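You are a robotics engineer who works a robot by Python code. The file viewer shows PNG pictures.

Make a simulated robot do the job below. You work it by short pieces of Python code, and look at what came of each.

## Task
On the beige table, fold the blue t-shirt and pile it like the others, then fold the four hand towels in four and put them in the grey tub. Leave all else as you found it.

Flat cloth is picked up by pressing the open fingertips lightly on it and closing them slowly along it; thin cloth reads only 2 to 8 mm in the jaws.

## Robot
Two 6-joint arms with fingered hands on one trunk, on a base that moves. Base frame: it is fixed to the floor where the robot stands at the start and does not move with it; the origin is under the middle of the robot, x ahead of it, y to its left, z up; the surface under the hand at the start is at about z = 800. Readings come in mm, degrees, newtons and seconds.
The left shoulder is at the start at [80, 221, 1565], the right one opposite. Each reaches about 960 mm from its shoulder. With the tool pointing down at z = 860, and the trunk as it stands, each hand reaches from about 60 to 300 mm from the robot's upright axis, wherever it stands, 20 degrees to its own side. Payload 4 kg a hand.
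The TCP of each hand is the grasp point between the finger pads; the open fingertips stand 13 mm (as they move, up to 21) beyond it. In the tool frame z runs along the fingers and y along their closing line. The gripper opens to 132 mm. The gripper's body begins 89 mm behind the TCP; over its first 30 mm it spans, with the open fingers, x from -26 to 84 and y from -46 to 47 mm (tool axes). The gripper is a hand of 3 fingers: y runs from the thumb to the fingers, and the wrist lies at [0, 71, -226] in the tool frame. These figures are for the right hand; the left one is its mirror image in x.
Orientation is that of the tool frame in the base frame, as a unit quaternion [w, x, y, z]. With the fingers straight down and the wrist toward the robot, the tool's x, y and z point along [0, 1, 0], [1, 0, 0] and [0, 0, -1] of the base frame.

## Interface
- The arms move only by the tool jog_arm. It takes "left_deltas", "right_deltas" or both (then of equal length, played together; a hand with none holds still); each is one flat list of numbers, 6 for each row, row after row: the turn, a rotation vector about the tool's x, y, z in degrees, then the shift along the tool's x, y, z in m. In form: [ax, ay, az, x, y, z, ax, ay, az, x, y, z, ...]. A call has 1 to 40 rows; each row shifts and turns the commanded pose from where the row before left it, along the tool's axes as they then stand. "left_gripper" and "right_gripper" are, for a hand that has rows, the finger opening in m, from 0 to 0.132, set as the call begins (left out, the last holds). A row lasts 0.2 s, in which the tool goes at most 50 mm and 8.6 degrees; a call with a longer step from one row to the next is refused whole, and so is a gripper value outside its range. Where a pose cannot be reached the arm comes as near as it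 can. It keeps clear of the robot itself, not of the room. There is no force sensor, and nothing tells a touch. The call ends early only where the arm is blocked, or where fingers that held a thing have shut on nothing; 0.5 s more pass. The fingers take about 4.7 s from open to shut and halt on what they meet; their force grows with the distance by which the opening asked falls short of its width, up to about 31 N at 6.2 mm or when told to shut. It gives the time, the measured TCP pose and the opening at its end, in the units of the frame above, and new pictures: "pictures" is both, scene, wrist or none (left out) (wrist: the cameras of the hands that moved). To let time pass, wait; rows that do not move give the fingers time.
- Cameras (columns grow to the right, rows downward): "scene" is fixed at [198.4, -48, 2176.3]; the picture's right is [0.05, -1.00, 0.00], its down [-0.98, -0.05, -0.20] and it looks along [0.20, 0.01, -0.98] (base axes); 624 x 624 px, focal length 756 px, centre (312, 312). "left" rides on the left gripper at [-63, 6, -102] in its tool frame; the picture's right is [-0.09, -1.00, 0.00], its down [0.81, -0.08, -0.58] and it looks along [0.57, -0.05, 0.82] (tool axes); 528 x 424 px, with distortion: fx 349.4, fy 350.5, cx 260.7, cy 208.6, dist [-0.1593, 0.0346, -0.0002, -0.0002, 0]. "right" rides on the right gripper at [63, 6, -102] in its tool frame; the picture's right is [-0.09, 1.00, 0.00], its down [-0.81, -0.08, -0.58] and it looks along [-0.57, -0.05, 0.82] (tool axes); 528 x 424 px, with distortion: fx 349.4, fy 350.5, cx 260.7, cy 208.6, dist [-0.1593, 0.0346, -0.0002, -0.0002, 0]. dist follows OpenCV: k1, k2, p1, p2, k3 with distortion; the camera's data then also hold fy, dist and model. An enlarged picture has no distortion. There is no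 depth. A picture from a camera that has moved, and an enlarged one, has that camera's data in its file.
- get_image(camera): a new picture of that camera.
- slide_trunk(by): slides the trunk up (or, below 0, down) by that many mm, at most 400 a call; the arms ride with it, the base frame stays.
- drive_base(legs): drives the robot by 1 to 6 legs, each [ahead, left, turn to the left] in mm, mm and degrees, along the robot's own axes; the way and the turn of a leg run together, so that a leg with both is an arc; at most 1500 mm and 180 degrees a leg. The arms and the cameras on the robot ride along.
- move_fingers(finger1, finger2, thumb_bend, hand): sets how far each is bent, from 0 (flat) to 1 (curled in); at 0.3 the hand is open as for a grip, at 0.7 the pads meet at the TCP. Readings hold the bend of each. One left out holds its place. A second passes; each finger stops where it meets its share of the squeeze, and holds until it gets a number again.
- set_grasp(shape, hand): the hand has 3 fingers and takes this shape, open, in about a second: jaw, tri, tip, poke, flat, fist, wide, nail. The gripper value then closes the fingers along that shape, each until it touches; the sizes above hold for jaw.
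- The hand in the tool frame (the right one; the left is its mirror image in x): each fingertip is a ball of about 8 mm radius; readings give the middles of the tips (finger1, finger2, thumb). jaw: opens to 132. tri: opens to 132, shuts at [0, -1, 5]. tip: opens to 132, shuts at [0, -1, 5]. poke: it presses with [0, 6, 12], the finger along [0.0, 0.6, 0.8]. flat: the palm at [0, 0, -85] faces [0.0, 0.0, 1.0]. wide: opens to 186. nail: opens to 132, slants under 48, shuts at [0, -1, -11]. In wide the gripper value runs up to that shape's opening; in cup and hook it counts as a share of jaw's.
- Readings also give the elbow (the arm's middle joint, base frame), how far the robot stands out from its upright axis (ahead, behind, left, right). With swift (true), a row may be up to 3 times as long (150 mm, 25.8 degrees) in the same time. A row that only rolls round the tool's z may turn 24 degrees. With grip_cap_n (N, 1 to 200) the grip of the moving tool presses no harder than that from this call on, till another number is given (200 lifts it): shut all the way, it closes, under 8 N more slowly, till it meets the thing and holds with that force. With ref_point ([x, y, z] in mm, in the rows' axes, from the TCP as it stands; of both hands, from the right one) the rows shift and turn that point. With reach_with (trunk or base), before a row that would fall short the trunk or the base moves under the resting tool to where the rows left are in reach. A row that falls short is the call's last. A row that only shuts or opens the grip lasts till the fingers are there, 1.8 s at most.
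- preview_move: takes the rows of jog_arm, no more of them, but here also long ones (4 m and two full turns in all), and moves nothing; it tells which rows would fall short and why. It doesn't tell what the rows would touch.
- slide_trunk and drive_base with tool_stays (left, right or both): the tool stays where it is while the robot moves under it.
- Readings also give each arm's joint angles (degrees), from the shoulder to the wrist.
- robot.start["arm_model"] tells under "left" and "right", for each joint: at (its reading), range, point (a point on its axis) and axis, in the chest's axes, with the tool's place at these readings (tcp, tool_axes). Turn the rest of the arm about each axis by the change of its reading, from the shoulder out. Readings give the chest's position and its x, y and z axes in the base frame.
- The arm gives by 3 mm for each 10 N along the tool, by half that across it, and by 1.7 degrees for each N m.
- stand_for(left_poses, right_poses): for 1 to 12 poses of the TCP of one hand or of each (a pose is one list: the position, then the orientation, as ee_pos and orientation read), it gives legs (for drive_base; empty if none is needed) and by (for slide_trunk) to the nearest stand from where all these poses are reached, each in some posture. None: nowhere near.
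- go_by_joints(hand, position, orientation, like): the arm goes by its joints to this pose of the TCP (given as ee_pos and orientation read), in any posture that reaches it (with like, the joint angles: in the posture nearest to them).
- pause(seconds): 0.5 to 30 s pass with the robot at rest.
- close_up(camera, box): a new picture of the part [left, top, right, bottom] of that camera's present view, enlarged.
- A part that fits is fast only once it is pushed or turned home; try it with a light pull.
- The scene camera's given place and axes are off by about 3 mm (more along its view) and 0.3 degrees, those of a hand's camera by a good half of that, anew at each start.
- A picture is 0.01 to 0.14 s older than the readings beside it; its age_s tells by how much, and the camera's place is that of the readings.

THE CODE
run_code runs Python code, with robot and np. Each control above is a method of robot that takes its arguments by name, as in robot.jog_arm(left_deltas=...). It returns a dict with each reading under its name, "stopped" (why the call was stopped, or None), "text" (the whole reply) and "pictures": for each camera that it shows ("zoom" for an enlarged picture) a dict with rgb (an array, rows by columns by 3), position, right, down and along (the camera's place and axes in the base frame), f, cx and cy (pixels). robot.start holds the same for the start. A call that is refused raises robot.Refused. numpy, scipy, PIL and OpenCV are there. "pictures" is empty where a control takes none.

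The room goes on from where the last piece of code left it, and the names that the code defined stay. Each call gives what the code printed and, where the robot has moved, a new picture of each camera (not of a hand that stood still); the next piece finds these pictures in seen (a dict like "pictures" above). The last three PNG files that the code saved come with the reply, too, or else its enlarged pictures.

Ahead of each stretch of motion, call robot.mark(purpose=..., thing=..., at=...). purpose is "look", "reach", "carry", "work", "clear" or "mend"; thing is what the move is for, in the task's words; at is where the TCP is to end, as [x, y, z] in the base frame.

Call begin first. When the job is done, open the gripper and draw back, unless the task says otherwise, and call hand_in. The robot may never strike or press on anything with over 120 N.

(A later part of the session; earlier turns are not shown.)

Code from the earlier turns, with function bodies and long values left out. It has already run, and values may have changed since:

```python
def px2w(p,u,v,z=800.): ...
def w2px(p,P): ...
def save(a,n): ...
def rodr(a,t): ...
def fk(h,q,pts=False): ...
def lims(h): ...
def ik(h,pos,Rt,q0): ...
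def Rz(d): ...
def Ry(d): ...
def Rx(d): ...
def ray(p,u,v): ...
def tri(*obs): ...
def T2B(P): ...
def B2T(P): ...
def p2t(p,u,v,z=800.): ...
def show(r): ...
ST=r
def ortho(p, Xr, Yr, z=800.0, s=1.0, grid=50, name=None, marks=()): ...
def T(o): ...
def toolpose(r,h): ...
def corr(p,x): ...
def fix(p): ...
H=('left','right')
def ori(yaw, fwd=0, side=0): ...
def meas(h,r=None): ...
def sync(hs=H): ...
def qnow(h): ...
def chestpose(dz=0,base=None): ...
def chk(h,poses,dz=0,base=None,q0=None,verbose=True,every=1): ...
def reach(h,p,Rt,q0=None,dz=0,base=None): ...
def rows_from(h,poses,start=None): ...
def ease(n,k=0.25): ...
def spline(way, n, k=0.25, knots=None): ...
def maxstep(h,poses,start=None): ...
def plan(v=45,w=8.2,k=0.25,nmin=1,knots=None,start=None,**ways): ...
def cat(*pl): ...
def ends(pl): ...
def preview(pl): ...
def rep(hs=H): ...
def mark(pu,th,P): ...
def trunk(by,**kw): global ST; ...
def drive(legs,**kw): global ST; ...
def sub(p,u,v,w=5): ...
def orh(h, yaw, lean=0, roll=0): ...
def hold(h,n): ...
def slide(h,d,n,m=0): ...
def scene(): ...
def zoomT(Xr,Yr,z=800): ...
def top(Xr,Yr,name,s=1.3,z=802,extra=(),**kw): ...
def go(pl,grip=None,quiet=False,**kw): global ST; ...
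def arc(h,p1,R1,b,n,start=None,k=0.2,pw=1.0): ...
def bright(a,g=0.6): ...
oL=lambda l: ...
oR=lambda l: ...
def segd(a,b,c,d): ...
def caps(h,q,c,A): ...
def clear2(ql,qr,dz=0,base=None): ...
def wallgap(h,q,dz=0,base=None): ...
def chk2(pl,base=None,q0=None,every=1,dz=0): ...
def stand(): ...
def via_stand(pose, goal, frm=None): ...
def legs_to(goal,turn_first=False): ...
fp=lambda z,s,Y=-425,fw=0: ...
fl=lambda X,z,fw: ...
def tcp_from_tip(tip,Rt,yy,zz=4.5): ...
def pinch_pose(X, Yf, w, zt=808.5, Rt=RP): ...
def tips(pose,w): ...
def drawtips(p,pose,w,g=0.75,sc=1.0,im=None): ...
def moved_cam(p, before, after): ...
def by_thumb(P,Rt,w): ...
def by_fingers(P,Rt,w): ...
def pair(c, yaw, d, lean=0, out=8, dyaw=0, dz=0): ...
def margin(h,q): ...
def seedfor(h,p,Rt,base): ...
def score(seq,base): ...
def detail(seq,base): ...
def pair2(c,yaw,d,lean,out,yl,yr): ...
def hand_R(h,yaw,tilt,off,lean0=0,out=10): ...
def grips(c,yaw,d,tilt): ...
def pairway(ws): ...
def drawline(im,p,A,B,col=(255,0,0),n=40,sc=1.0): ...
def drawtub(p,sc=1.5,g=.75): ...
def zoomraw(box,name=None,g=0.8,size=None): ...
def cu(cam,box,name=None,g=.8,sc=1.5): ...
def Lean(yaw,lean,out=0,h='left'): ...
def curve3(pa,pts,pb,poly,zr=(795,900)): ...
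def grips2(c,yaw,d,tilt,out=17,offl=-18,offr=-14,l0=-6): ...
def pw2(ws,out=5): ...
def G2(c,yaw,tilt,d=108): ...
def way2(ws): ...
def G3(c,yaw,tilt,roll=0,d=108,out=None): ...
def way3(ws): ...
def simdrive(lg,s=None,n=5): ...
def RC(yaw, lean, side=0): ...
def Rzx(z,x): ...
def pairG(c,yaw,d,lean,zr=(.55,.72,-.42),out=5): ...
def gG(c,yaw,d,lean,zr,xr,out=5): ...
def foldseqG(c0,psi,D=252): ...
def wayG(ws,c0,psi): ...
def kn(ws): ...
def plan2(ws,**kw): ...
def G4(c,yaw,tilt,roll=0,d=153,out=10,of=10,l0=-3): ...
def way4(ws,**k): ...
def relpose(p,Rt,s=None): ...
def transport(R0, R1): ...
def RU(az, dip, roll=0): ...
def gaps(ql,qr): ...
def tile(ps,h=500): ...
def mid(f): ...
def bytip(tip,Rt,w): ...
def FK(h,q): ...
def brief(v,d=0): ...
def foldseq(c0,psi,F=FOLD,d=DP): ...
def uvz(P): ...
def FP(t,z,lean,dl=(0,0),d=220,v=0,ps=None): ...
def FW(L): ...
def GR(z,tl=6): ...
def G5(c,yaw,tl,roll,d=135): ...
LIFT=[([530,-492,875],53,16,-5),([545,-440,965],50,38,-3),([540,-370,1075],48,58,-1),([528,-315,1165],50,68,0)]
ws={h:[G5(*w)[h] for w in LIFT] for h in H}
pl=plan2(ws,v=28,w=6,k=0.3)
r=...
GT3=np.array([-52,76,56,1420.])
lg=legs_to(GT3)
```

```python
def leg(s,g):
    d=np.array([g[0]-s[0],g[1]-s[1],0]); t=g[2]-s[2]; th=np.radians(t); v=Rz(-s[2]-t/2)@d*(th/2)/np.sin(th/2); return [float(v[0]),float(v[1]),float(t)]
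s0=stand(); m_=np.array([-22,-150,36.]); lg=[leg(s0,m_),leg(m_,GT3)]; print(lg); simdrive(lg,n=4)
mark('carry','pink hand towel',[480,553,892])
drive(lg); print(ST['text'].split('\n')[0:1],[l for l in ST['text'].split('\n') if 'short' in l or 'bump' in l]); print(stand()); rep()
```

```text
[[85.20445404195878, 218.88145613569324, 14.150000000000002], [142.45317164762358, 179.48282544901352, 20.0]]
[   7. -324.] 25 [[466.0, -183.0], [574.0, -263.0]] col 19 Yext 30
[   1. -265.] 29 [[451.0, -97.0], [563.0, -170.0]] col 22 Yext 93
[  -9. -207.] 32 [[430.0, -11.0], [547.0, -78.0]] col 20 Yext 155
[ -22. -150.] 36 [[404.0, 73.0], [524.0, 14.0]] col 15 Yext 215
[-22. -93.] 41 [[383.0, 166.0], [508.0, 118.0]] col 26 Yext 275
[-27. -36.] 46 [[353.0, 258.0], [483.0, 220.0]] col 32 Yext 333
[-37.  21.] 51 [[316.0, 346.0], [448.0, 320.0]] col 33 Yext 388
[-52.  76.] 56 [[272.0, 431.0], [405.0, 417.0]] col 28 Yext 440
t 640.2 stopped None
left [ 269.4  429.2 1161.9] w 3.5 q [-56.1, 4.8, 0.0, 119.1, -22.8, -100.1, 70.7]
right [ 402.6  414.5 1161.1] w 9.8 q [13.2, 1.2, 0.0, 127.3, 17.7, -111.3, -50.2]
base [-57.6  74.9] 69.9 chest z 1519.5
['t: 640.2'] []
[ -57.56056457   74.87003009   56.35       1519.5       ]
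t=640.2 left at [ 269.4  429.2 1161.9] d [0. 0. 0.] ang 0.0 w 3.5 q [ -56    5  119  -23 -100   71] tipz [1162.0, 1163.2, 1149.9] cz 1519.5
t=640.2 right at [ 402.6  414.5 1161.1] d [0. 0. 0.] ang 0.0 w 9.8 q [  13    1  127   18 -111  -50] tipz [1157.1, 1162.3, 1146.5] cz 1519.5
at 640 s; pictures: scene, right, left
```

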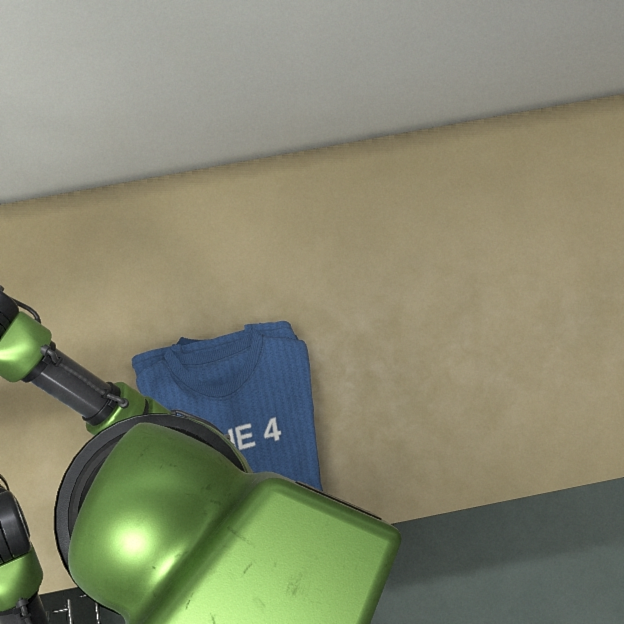

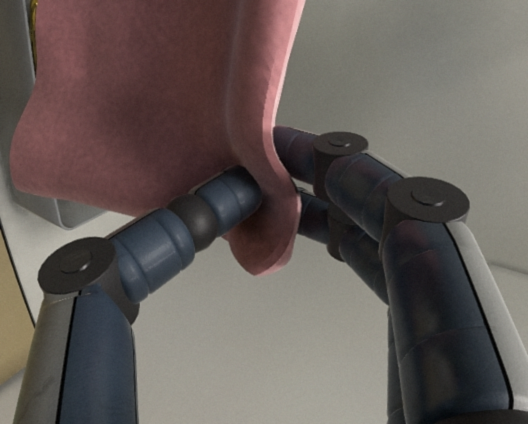

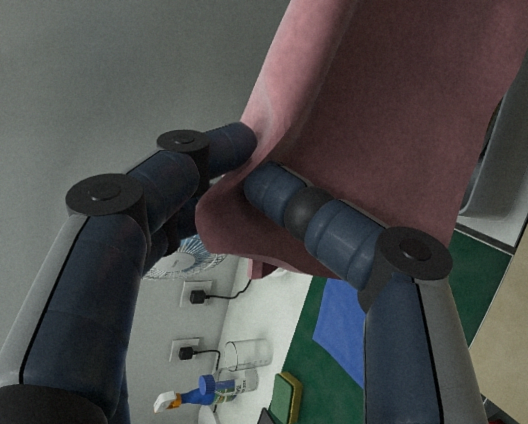

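```python
sync(); XC=422
ws={h:[G5([395,590,1160],88,65,0)[h],G5([XC,738,1128],90,61,0)[h]] for h in H}
pl=plan2(ws,v=34,w=6,k=0.3); chk2(pl,every=4); r=preview(pl)
b=np.r_[stand()[:3],1420]
TUB=[([XC,738,1028],90,61,0),([XC,722,992],90,58,0),([XC,675,978],90,52,0),([XC,615,940],90,40,0),([XC,555,892],90,25,0)]
detail([G5(*w) for w in TUB],b)
if 'every row is in reach' in r['text']:
    mark('carry','pink hand towel',G5(*TUB[-1])['right'][0])
    r=go(pl); trunk(-100)
    Lp=robot.get_image(camera='left')['pictures']['left']; Rp=robot.get_image(camera='right')['pictures']['right']
    save(tile([Lp,Rp],600),'hands.png')
```

```text
0 [274, 440, 1162] e0 [-54, 6, 118, -22, -99, 69] wall463 | [407, 426, 1161] e0 [12, 3, 124, 17, -111, -50] wall288 gap 18
4 [312, 537, 1161] e0 [-41, 14, 107, -16, -95, 63] wall420 | [447, 530, 1161] e0 [6, 19, 104, 15, -107, -49] wall241 gap 19
8 [341, 652, 1152] e0 [-29, 25, 91, -9, -89, 57] wall388 | [476, 650, 1152] e0 [1, 37, 74, 12, -96, -49] wall206 gap 19
12 [354, 738, 1128] e0 [-22, 34, 73, -5, -81, 52] wall372 | [490, 738, 1128] e0 [-3, 58, 32, 10, -77, -51] wall189 gap 19
13 rows: every row is in reach
left fingertips at the last pose, as now bent (base frame): [[179.0, 814.0, 1135.0], [154.0, 810.0, 1136.0], [172.0, 801.0, 1123.0]]
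right fingertips at the last pose, as now bent (base frame): [[287.0, 836.0, 1130.0], [307.0, 848.0, 1136.0], [305.0, 829.0, 1121.0]]
[354, 738, 1028] e0 [-23, 34, 73, -5, -80, 53] elb[2, 396, 1130] | [490, 738, 1028] e0 [-2, 57, 33, 11, -78, -51] elb[346, 303, 1248] |  gap 19
[354, 722, 992] e0 [-23, 32, 71, -3, -78, 54] elb[-2, 390, 1124] | [490, 722, 992] e0 [-2, 56, 30, 9, -76, -51] elb[347, 301, 1245] |  gap 19
[354, 675, 978] e0 [-26, 30, 75, 1, -83, 58] elb[-9, 375, 1114] | [490, 675, 978] e0 [-1, 48, 45, 6, -88, -51] elb[338, 274, 1201] |  gap 19
[354, 615, 940] e0 [-27, 28, 75, 10, -87, 62] elb[-15, 364, 1107] | [490, 615, 940] e0 [0, 45, 47, -1, -98, -52] elb[334, 262, 1185] |  gap 19
[354, 555, 892] e0 [-28, 27, 71, 23, -89, 65] elb[-18, 361, 1104] | [490, 555, 892] e0 [0, 47, 38, -9, -103, -52] elb[338, 267, 1193] |  gap 19
t=645.8 left at [ 353.3  738.8 1128. ] d [-1.2  0.8  0. ] ang 0.3 w 3.1 q [-22  32  76  -5 -82  52] tipz [1126.0, 1128.0, 1116.0] cz 1519.5
t=645.8 right at [ 487.9  740.5 1126.2] d [-1.6  2.5 -1.8] ang 0.2 w 9.8 q [ -3  55  37  10 -80 -50] tipz [1122.2, 1126.4, 1112.0] cz 1519.5
None
t=647.6 left at [ 354.   739.3 1028.5] d [0. 0. 0.] ang 0.0 w 3.1 q [-22  33  76  -5 -82  52] tipz [1026.5, 1028.5, 1016.5] cz 1419.9
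t=647.6 right at [ 488.5  741.2 1026.9] d [0. 0. 0.] ang 0.0 w 9.8 q [ -3  55  37  10 -80 -50] tipz [1022.9, 1027.1, 1012.8] cz 1419.9
at 648 s; pictures: scene, right, left, hands.png
```

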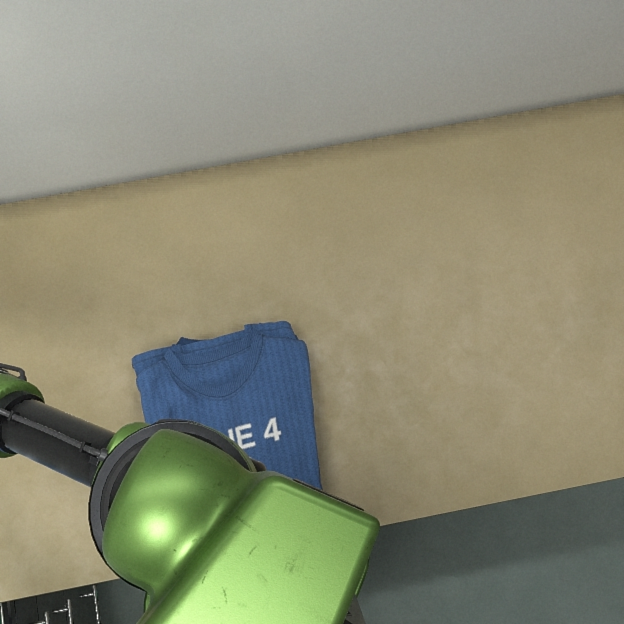

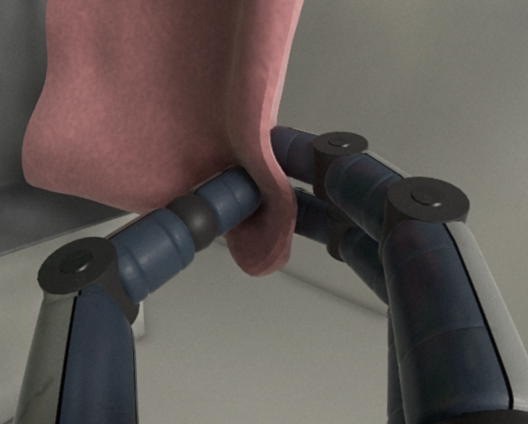

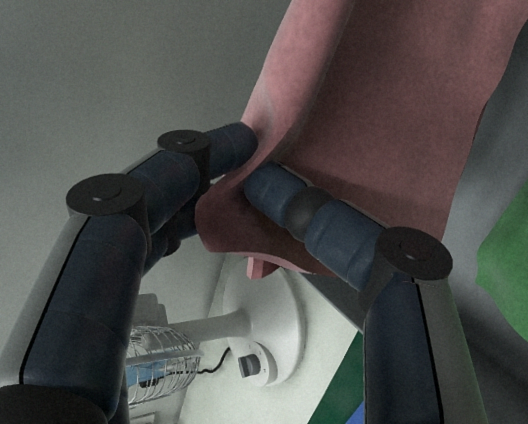

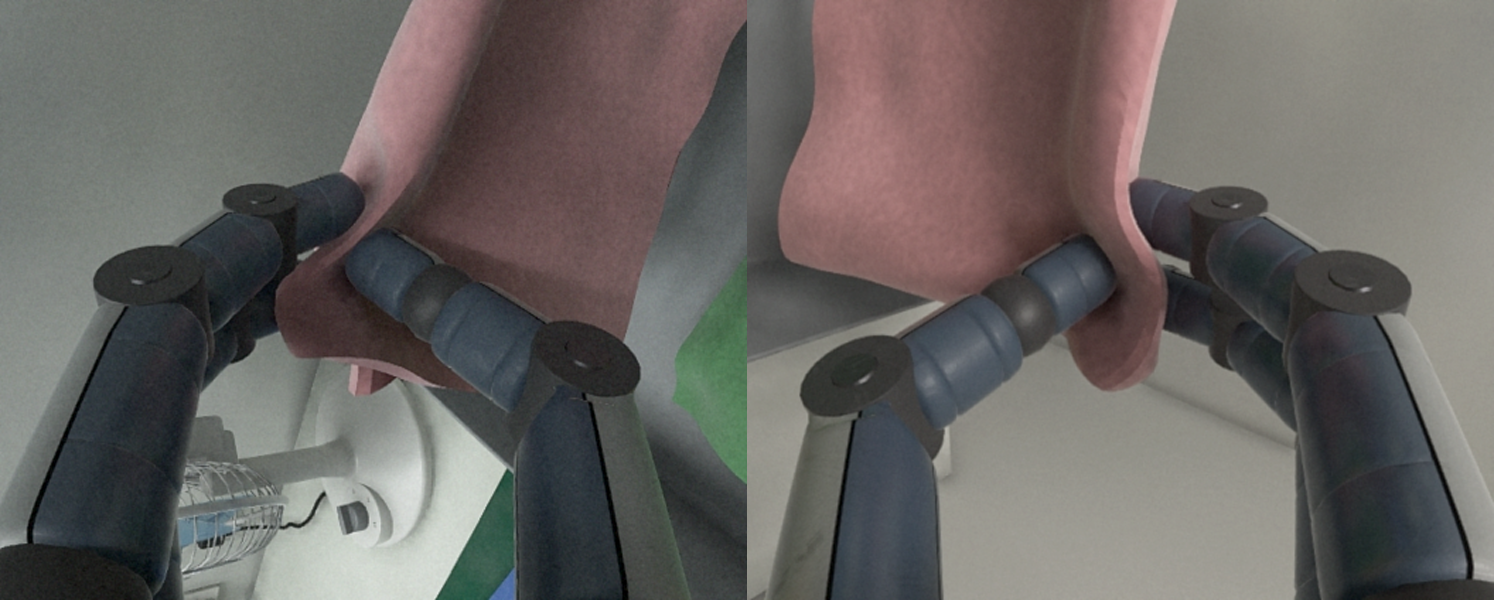

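```python
sync()
TUB=[([XC,728,992],90,58,0),([XC,688,972],90,52,0),([XC,630,936],90,38,0),([XC,571,893],90,21,0)]
ws={h:[G5(*w)[h] for w in TUB] for h in H}; pl=plan2(ws,v=18,w=5,k=0.25); chk2(pl,every=5); r=preview(pl)
g=G5(*TUB[-1])
for h in H: print(h,'thumb knuckle shut/open',[(g[h][0]+g[h][1]@np.array(k)).round().tolist() for k in ([0,-42,-35],[0,-55,-36],[0,-40,-85])],'cam',(g[h][0]+g[h][1]@np.array([63 if h=='right' else -63,6,-102])).round())
if 'every row is in reach' in r['text']:
    r=go(pl,pictures='wrist'); print(ST['left_bend'],ST['right_bend'])
    Lp=r['pictures']['left']; Rp=r['pictures']['right']; save(tile([Lp,Rp],600),'hands.png')
```

```text
0 [354, 739, 1022] e0 [-22, 33, 73, -4, -80, 52] wall373 | [489, 740, 1020] e0 [-3, 58, 31, 10, -77, -50] wall190 gap 19
5 [354, 693, 974] e0 [-24, 30, 73, 1, -82, 56] wall372 | [490, 693, 974] e0 [-2, 52, 37, 6, -84, -50] wall189 gap 19
10 [354, 630, 936] e0 [-25, 29, 74, 12, -88, 61] wall372 | [490, 630, 936] e0 [-1, 51, 37, -2, -95, -50] wall189 gap 19
15 [354, 580, 900] e0 [-25, 29, 69, 24, -91, 63] wall372 | [490, 580, 900] e0 [-2, 58, 19, -9, -95, -49] wall189 gap 19
16 [354, 574, 896] e0 [-25, 29, 69, 26, -91, 64] wall372 | [490, 574, 896] e1 [-2, 61, 12, -10, -93, -48] wall190 gap 19
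17 [354, 571, 893] e0 [-24, 29, 68, 27, -91, 64] wall372 | [490, 571, 893] e3 [-2, 60, 12, -11, -94, -48] wall191 gap 19
18 rows: every row is in reach
left fingertips at the last pose, as now bent (base frame): [[220.0, 652.0, 891.0], [194.0, 649.0, 891.0], [213.0, 635.0, 889.0]]
right fingertips at the last pose, as now bent (base frame): [[328.0, 671.0, 892.0], [348.0, 685.0, 892.0], [347.0, 661.0, 891.0]]
left thumb knuckle shut/open [[355.0, 520.0, 912.0], [357.0, 507.0, 909.0], [342.0, 504.0, 958.0]] cam [ 388.  548. 1006.]
right thumb knuckle shut/open [[506.0, 523.0, 913.0], [509.0, 511.0, 910.0], [517.0, 512.0, 961.0]] cam [ 451.  534. 1001.]
t=653.4 left at [355.4 571.9 893.5] d [0.9 0.9 0.5] ang 0.7 w 3.1 q [-25  29  70  26 -91  64] tipz [883.9, 884.9, 881.6] cz 1418.7
t=653.4 right at [490.  571.8 892.7] d [ 0.5  0.8 -0.3] ang 0.6 w 9.8 q [ -2  58  18 -10 -97 -49] tipz [882.7, 883.6, 881.2] cz 1418.7
[0.69, 0.66, 0.73] [0.7, 0.7, 0.67]
at 654 s; pictures: scene, right, left, hands.png
```

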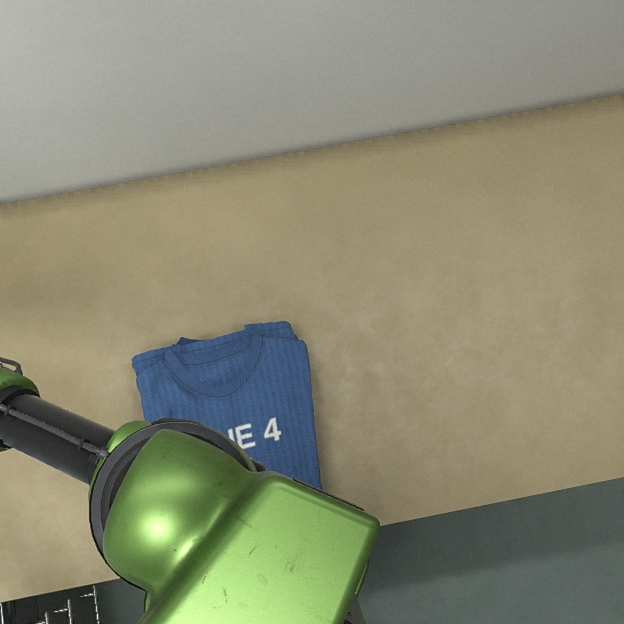

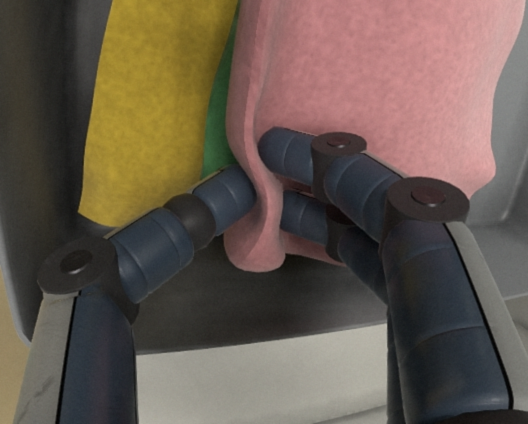

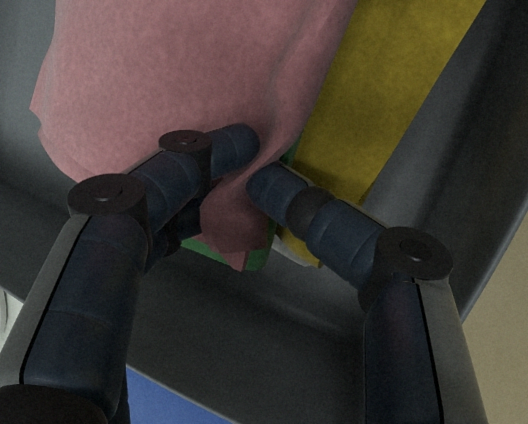

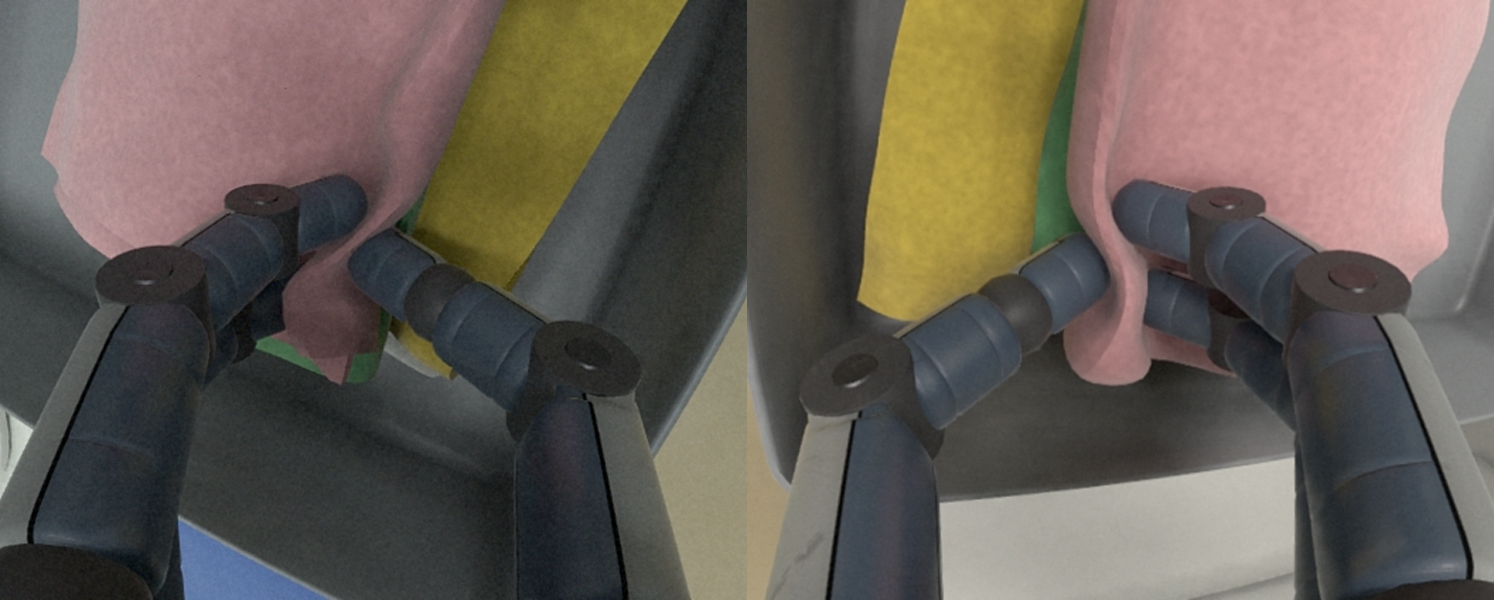

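```python
sync()
rel={h:slide(h,[0,3,3],4,3) for h in H}
rise=plan(knots=[0,45,130],start={h:rel[h][-1] for h in H},v=20,w=5,**{h:[G5([XC,575,935],90,23,0)[h],G5([XC,600,1005],90,34,0,d=150)[h]] for h in H})
pl=cat(rel,rise); chk2(pl,every=4); r=preview(pl)
if 'every row is in reach' in r['text']:
    mark('clear','pink hand towel',rise['right'][-1][0])
    r=go(pl,grip={'left':42,'right':44},pictures='wrist')
    Lp=r['pictures']['left']; Rp=r['pictures']['right']; save(tile([Lp,Rp],640),'hands.png')
    save(np.hstack([ortho(Lp,(240,570),(470,850),z=875,s=2),ortho(Rp,(240,570),(470,850),z=875,s=2)]),'o.png')
```

```text
0 [355, 573, 894] e0 [-25, 29, 68, 26, -91, 64] wall372 | [490, 573, 893] e3 [-2, 60, 12, -10, -93, -48] wall190 gap 19
1 [355, 573, 895] e0 [-24, 29, 68, 26, -91, 64] wall372 | [490, 573, 894] e4 [-2, 61, 12, -10, -93, -48] wall190 gap 19
2 [355, 574, 896] e0 [-24, 30, 68, 26, -91, 64] wall372 | [490, 574, 895] e4 [-2, 61, 12, -10, -93, -48] wall190 gap 19
3 [355, 575, 896] e0 [-24, 30, 68, 26, -91, 64] wall372 | [490, 575, 896] e4 [-2, 61, 12, -10, -94, -48] wall190 gap 19
4 [355, 575, 896] e0 [-24, 30, 68, 26, -91, 64] wall372 | [490, 575, 896] e4 [-2, 61, 12, -10, -94, -48] wall190 gap 19
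5 [355, 575, 896] e0 [-24, 30, 68, 26, -91, 64] wall372 | [490, 575, 896] e4 [-2, 61, 12, -10, -94, -48] wall190 gap 19
6 [355, 575, 896] e0 [-24, 30, 68, 26, -91, 64] wall372 | [490, 575, 896] e4 [-2, 61, 12, -10, -94, -48] wall190 gap 19
8 [355, 575, 925] e0 [-25, 30, 73, 26, -95, 66] wall372 | [490, 575, 925] e0 [-2, 54, 31, -10, -105, -50] wall189 gap 19
12 [348, 595, 996] e0 [-26, 29, 84, 17, -101, 67] wall378 | [495, 595, 996] e0 [0, 48, 53, -5, -113, -53] wall183 gap 31
13 [347, 600, 1005] e0 [-26, 30, 85, 16, -102, 66] wall380 | [497, 600, 1005] e0 [0, 48, 54, -5, -113, -53] wall182 gap 34
14 rows: every row is in reach
left fingertips at the last pose, as now bent (base frame): [[205.0, 678.0, 1004.0], [179.0, 675.0, 1006.0], [199.0, 662.0, 999.0]]
right fingertips at the last pose, as now bent (base frame): [[328.0, 700.0, 1005.0], [348.0, 713.0, 1007.0], [347.0, 691.0, 1000.0]]
t=660.6 left at [ 346.6  600.7 1003. ] d [-0.4  0.7 -2. ] ang 0.7 w 42.5 q [ -26   29   86   16 -102   67] tipz [1009.1, 1001.3, 976.9] cz 1419.4
t=660.6 right at [ 497.6  598.3 1005.2] d [ 0.6 -1.7  0.2] ang 0.5 w 44.9 q [   0   47   56   -5 -114  -53] tipz [1008.4, 1008.0, 977.9] cz 1419.4
at 661 s; pictures: scene, right, left, hands.png, o.png
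```

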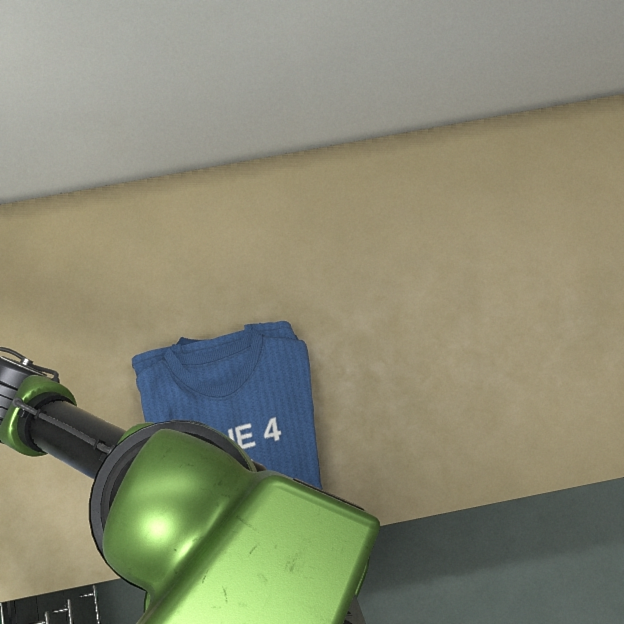

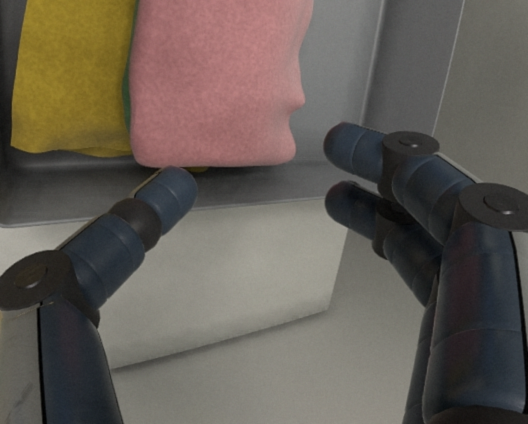

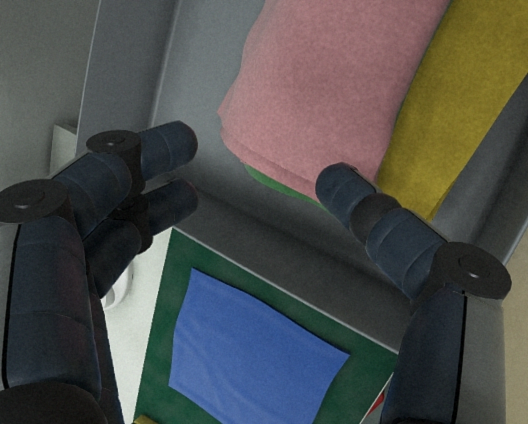

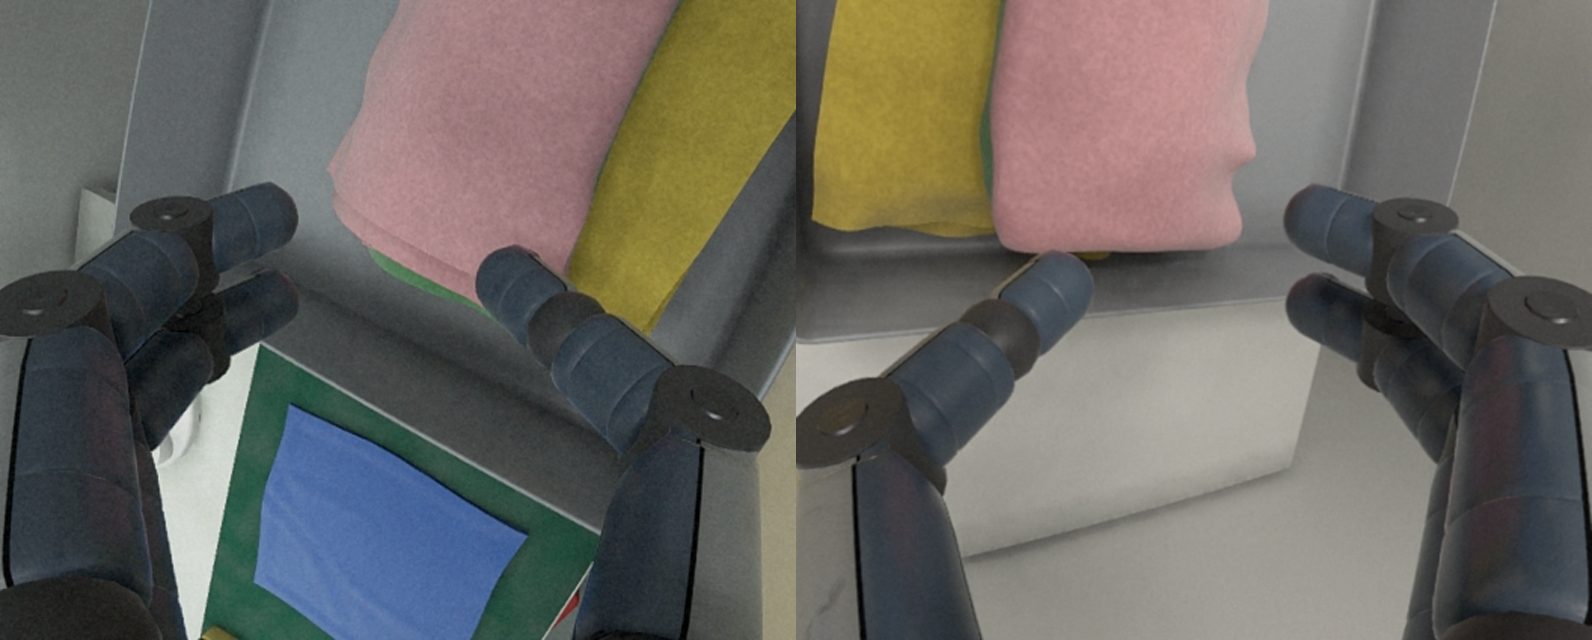

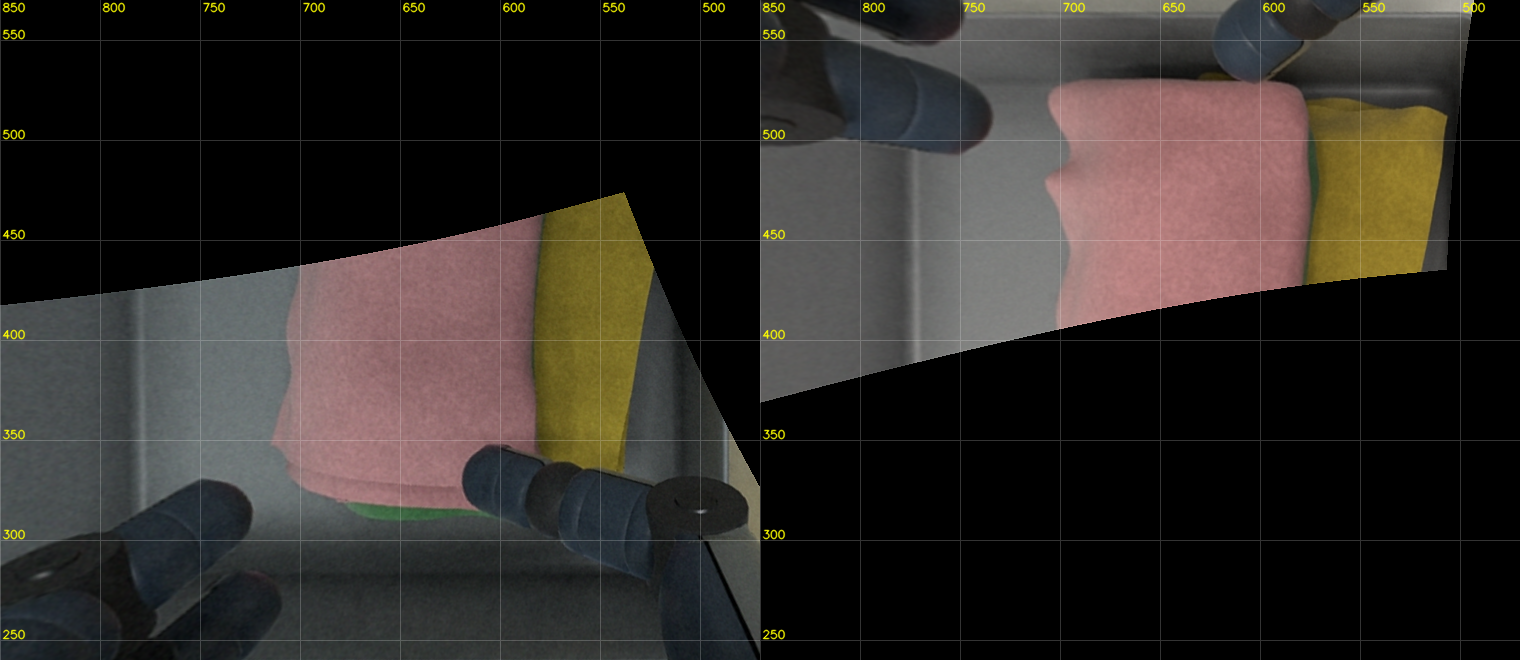

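```python
za=cu('left',[200,20,420,230],'za.png',sc=1.8,g=.6)
zb=cu('right',[100,0,340,200],'zb.png',sc=1.8,g=.8)
```

```text
at 661 s; pictures: za.png, zb.png
```

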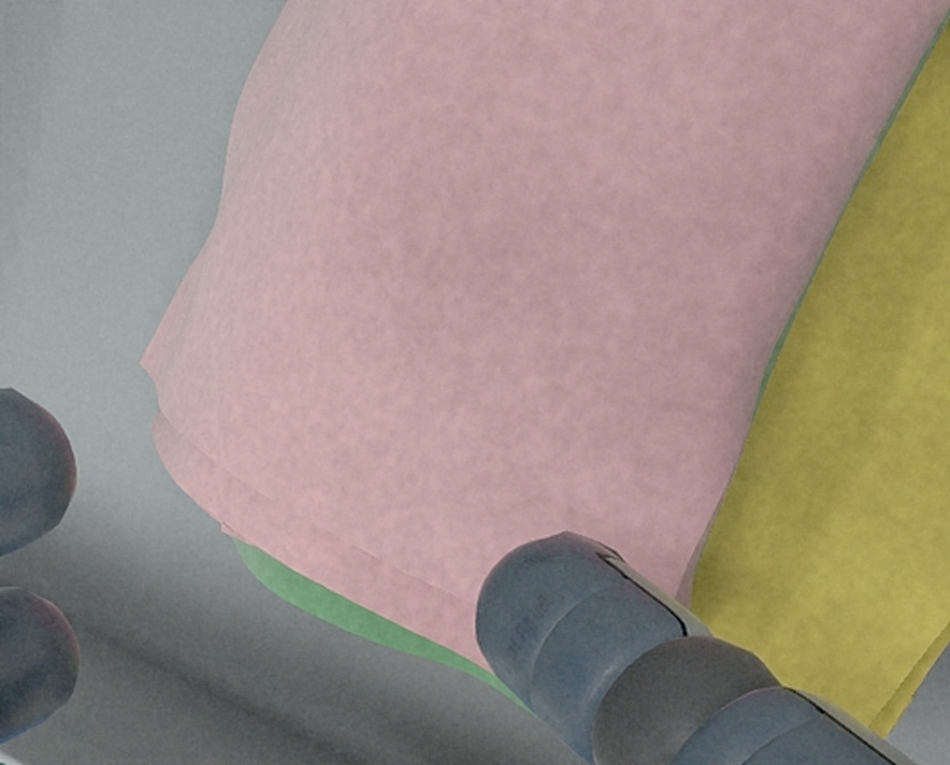

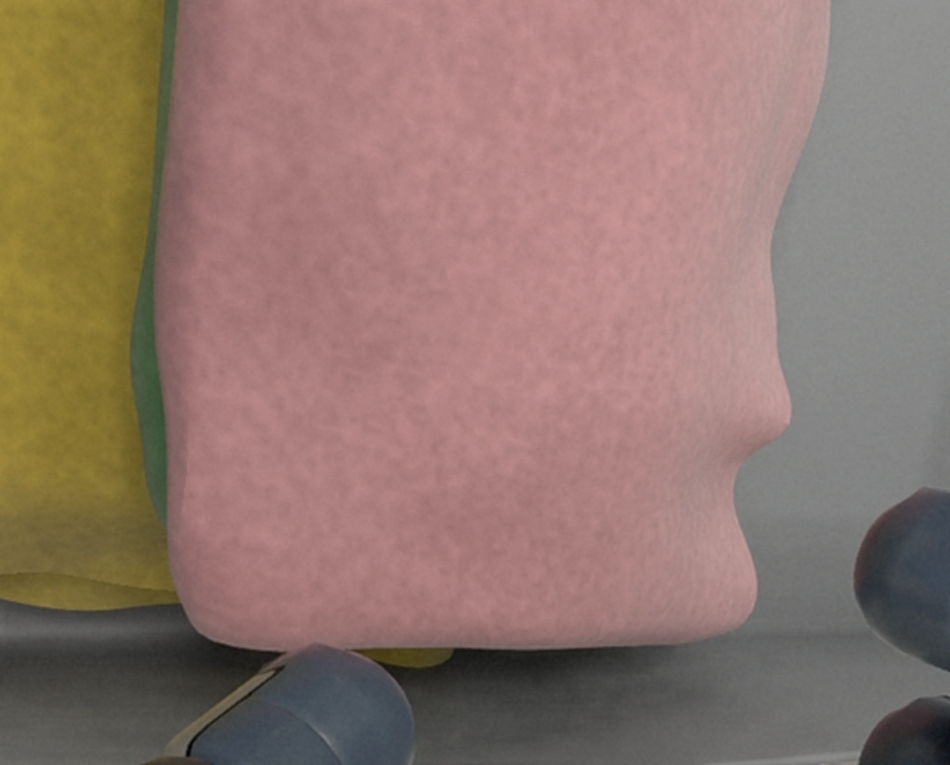

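```python
sync()
END=G4(np.array([330,400,1060.]),72,56,0,250,10,4)
W1=G4(np.array([392,530,1045.]),84,48,0,190,12,9)
pl=plan2({h:[W1[h],END[h]] for h in H},v=30,w=6,k=0.3)
QL,eL=chk('left',pl['left'],verbose=False); QR,eR=chk('right',pl['right'],verbose=False); gp_=[gaps(a,b)[0][0] for a,b in zip(QL,QR)]; print(gp_,QL[-1].round(),QR[-1].round(),QR[:,4].min().round())
r=preview(pl)
if 'every row is in reach' in r['text'] and min(gp_)>15:
    mark('clear','pink hand towel',END['right'][0])
    r=go(pl,grip={'left':100,'right':100},pictures='both')
    save(tile([r['pictures']['left'],r['pictures']['right']],600),'hands.png')
    z2=zoomraw([100,290,360,550],'z.png',size=1.3)
```

```text
[38, 49, 61, 68, 76, 85, 92, 98, 105, 110, 112] [ -46.    1.  131.   -7. -115.   53.] [  18.   -1.  129.   13. -115.  -37.] -115.0
11 rows: left hand would fall short: row 10 (row 10: joint 5 at its end (1 is at the shoulder); short by 17.0 mm and 2.0 degrees; the last pose is in reach with the trunk moved by 50.0 mm; with reach_with the robot looks for a place from which the rows are in reach)
right hand would fall short: row 2, 3, 4, 5, 6, 7, 8, 9, 10, 11 (row 2: joint 5 at its end (1 is at the shoulder); short by 18.0 mm and 3.0 degrees; the last pose is in reach with the trunk moved by 50.0 mm; with reach_with the robot looks for a place from which the rows are in reach)
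left fingertips at the last pose, as now bent (base frame): [[115.0, 494.0, 1082.0], [91.0, 498.0, 1078.0], [104.0, 460.0, 1034.0]]
right fingertips at the last pose, as now bent (base frame): [[339.0, 476.0, 1081.0], [362.0, 479.0, 1080.0], [352.0, 440.0, 1031.0]]
at 661 s; pictures: scene
```

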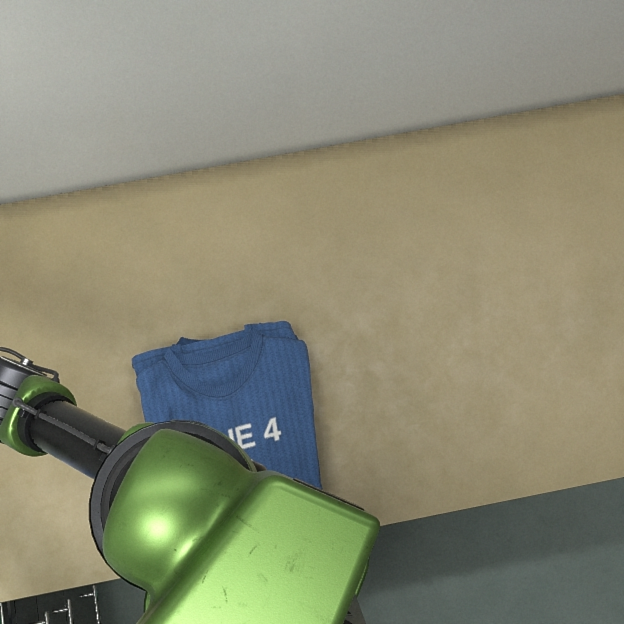

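```python
END=G4(np.array([345,405,1020.]),74,60,0,240,10,4)
W1=G4(np.array([402,545,1012.]),85,48,0,185,12,9)
pl=plan2({h:[W1[h],END[h]] for h in H},v=28,w=6,k=0.3)
QL,eL=chk('left',pl['left'],verbose=False); QR,eR=chk('right',pl['right'],verbose=False); gp_=[gaps(a,b)[0][0] for a,b in zip(QL,QR)]; print(gp_,QL[-1].round(),QR[-1].round(),QR[:,4].round())
print('lowest tip',min(t[2] for h in H for p_ in pl[h] for t in tips(p_,100)))
r=preview(pl)
if 'every row is in reach' in r['text'] and min(gp_)>15:
    mark('clear','pink hand towel',END['right'][0])
    r=go(pl,grip={'left':100,'right':100},pictures='both')
    save(tile([r['pictures']['left'],r['pictures']['right']],600),'hands.png')
    z2=zoomraw([100,290,360,550],'z.png',size=1.3)
```

```text
[37, 41, 48, 55, 62, 70, 77, 84, 90, 97, 101, 104] [ -49.   -1.  123.  -12. -106.   57.] [  20.    0.  123.   15. -113.  -41.] [-114. -114. -115. -115. -114. -115. -115. -115. -115. -114. -113. -113.]
lowest tip 968.0385532016417
12 rows: every row is in reach
left fingertips at the last pose, as now bent (base frame): [[132.0, 497.0, 1043.0], [109.0, 500.0, 1040.0], [123.0, 466.0, 993.0]]
right fingertips at the last pose, as now bent (base frame): [[346.0, 488.0, 1042.0], [370.0, 491.0, 1042.0], [361.0, 455.0, 990.0]]
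t=663.7 left at [ 229.3  437.8 1020.1] d [-0.3 -0.3  0.1] ang 0.1 w 101.0 q [ -49   -1  124  -12 -106   57] tipz [1059.7, 1055.5, 960.2] cz 1419.4
t=663.7 right at [ 459.5  371.7 1019.5] d [-0.9 -0.2 -0.5] ang 0.2 w 100.6 q [  20    0  124   15 -113  -41] tipz [1057.6, 1057.0, 959.8] cz 1419.4
at 664 s; pictures: scene, right, left, hands.png, z.png
```

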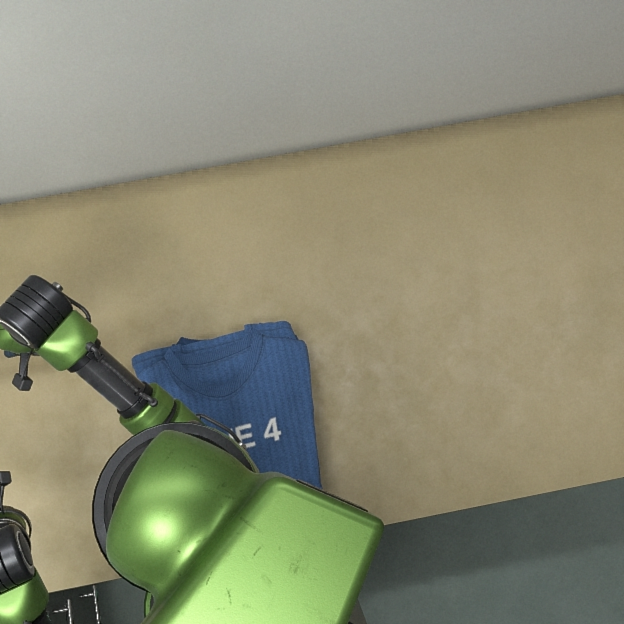

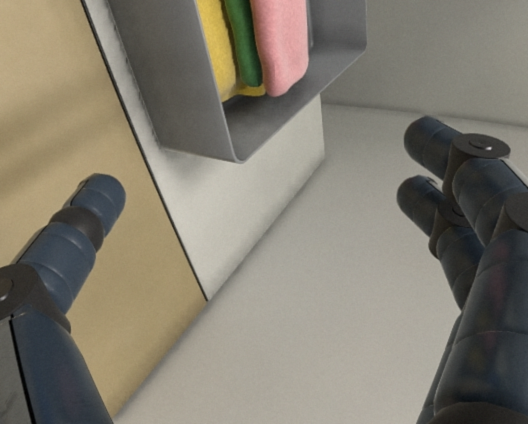

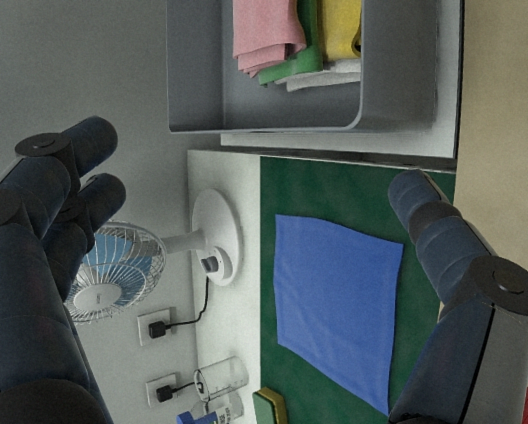

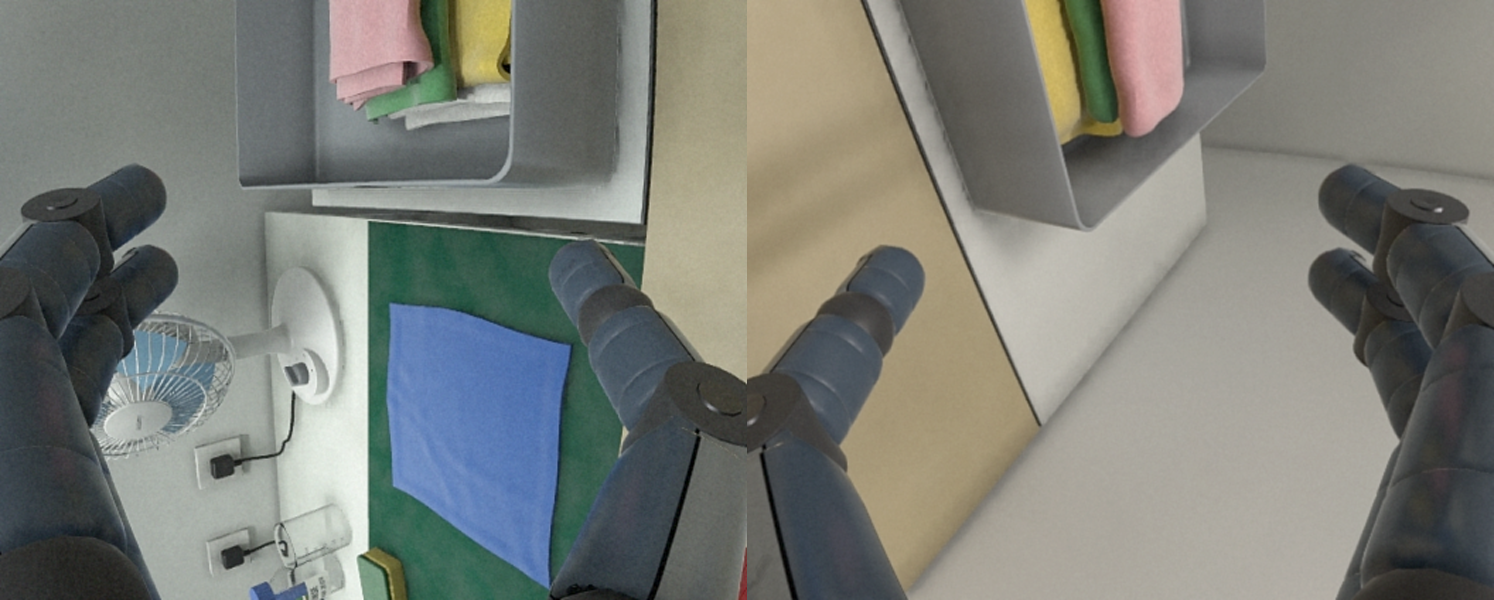

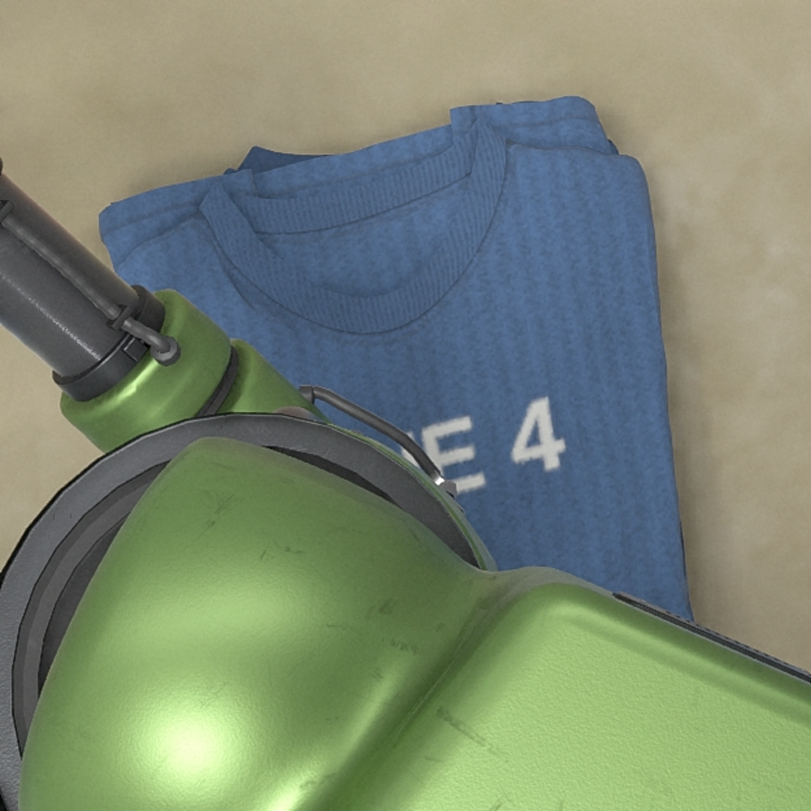

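```python
za=cu('left',[215,0,385,125],'za.png',sc=1.8,g=.7)
print(ST['left_width'],ST['right_width'])
```

```text
101.0 100.6
at 664 s; pictures: za.png
```

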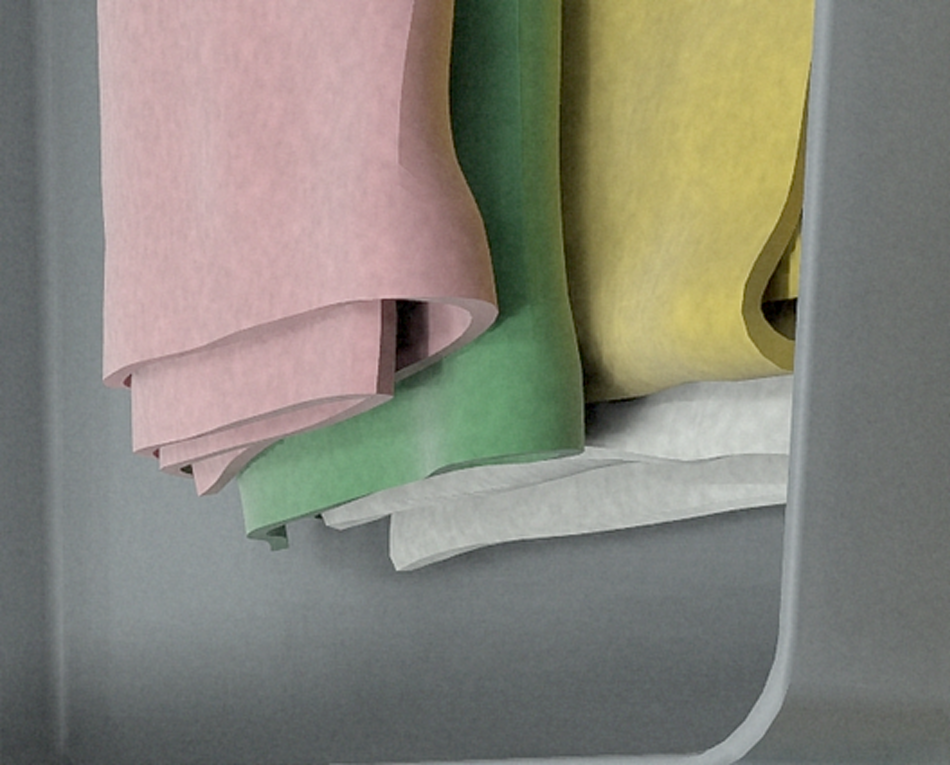

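Request:
hand_in()

```text
Handed in.
```

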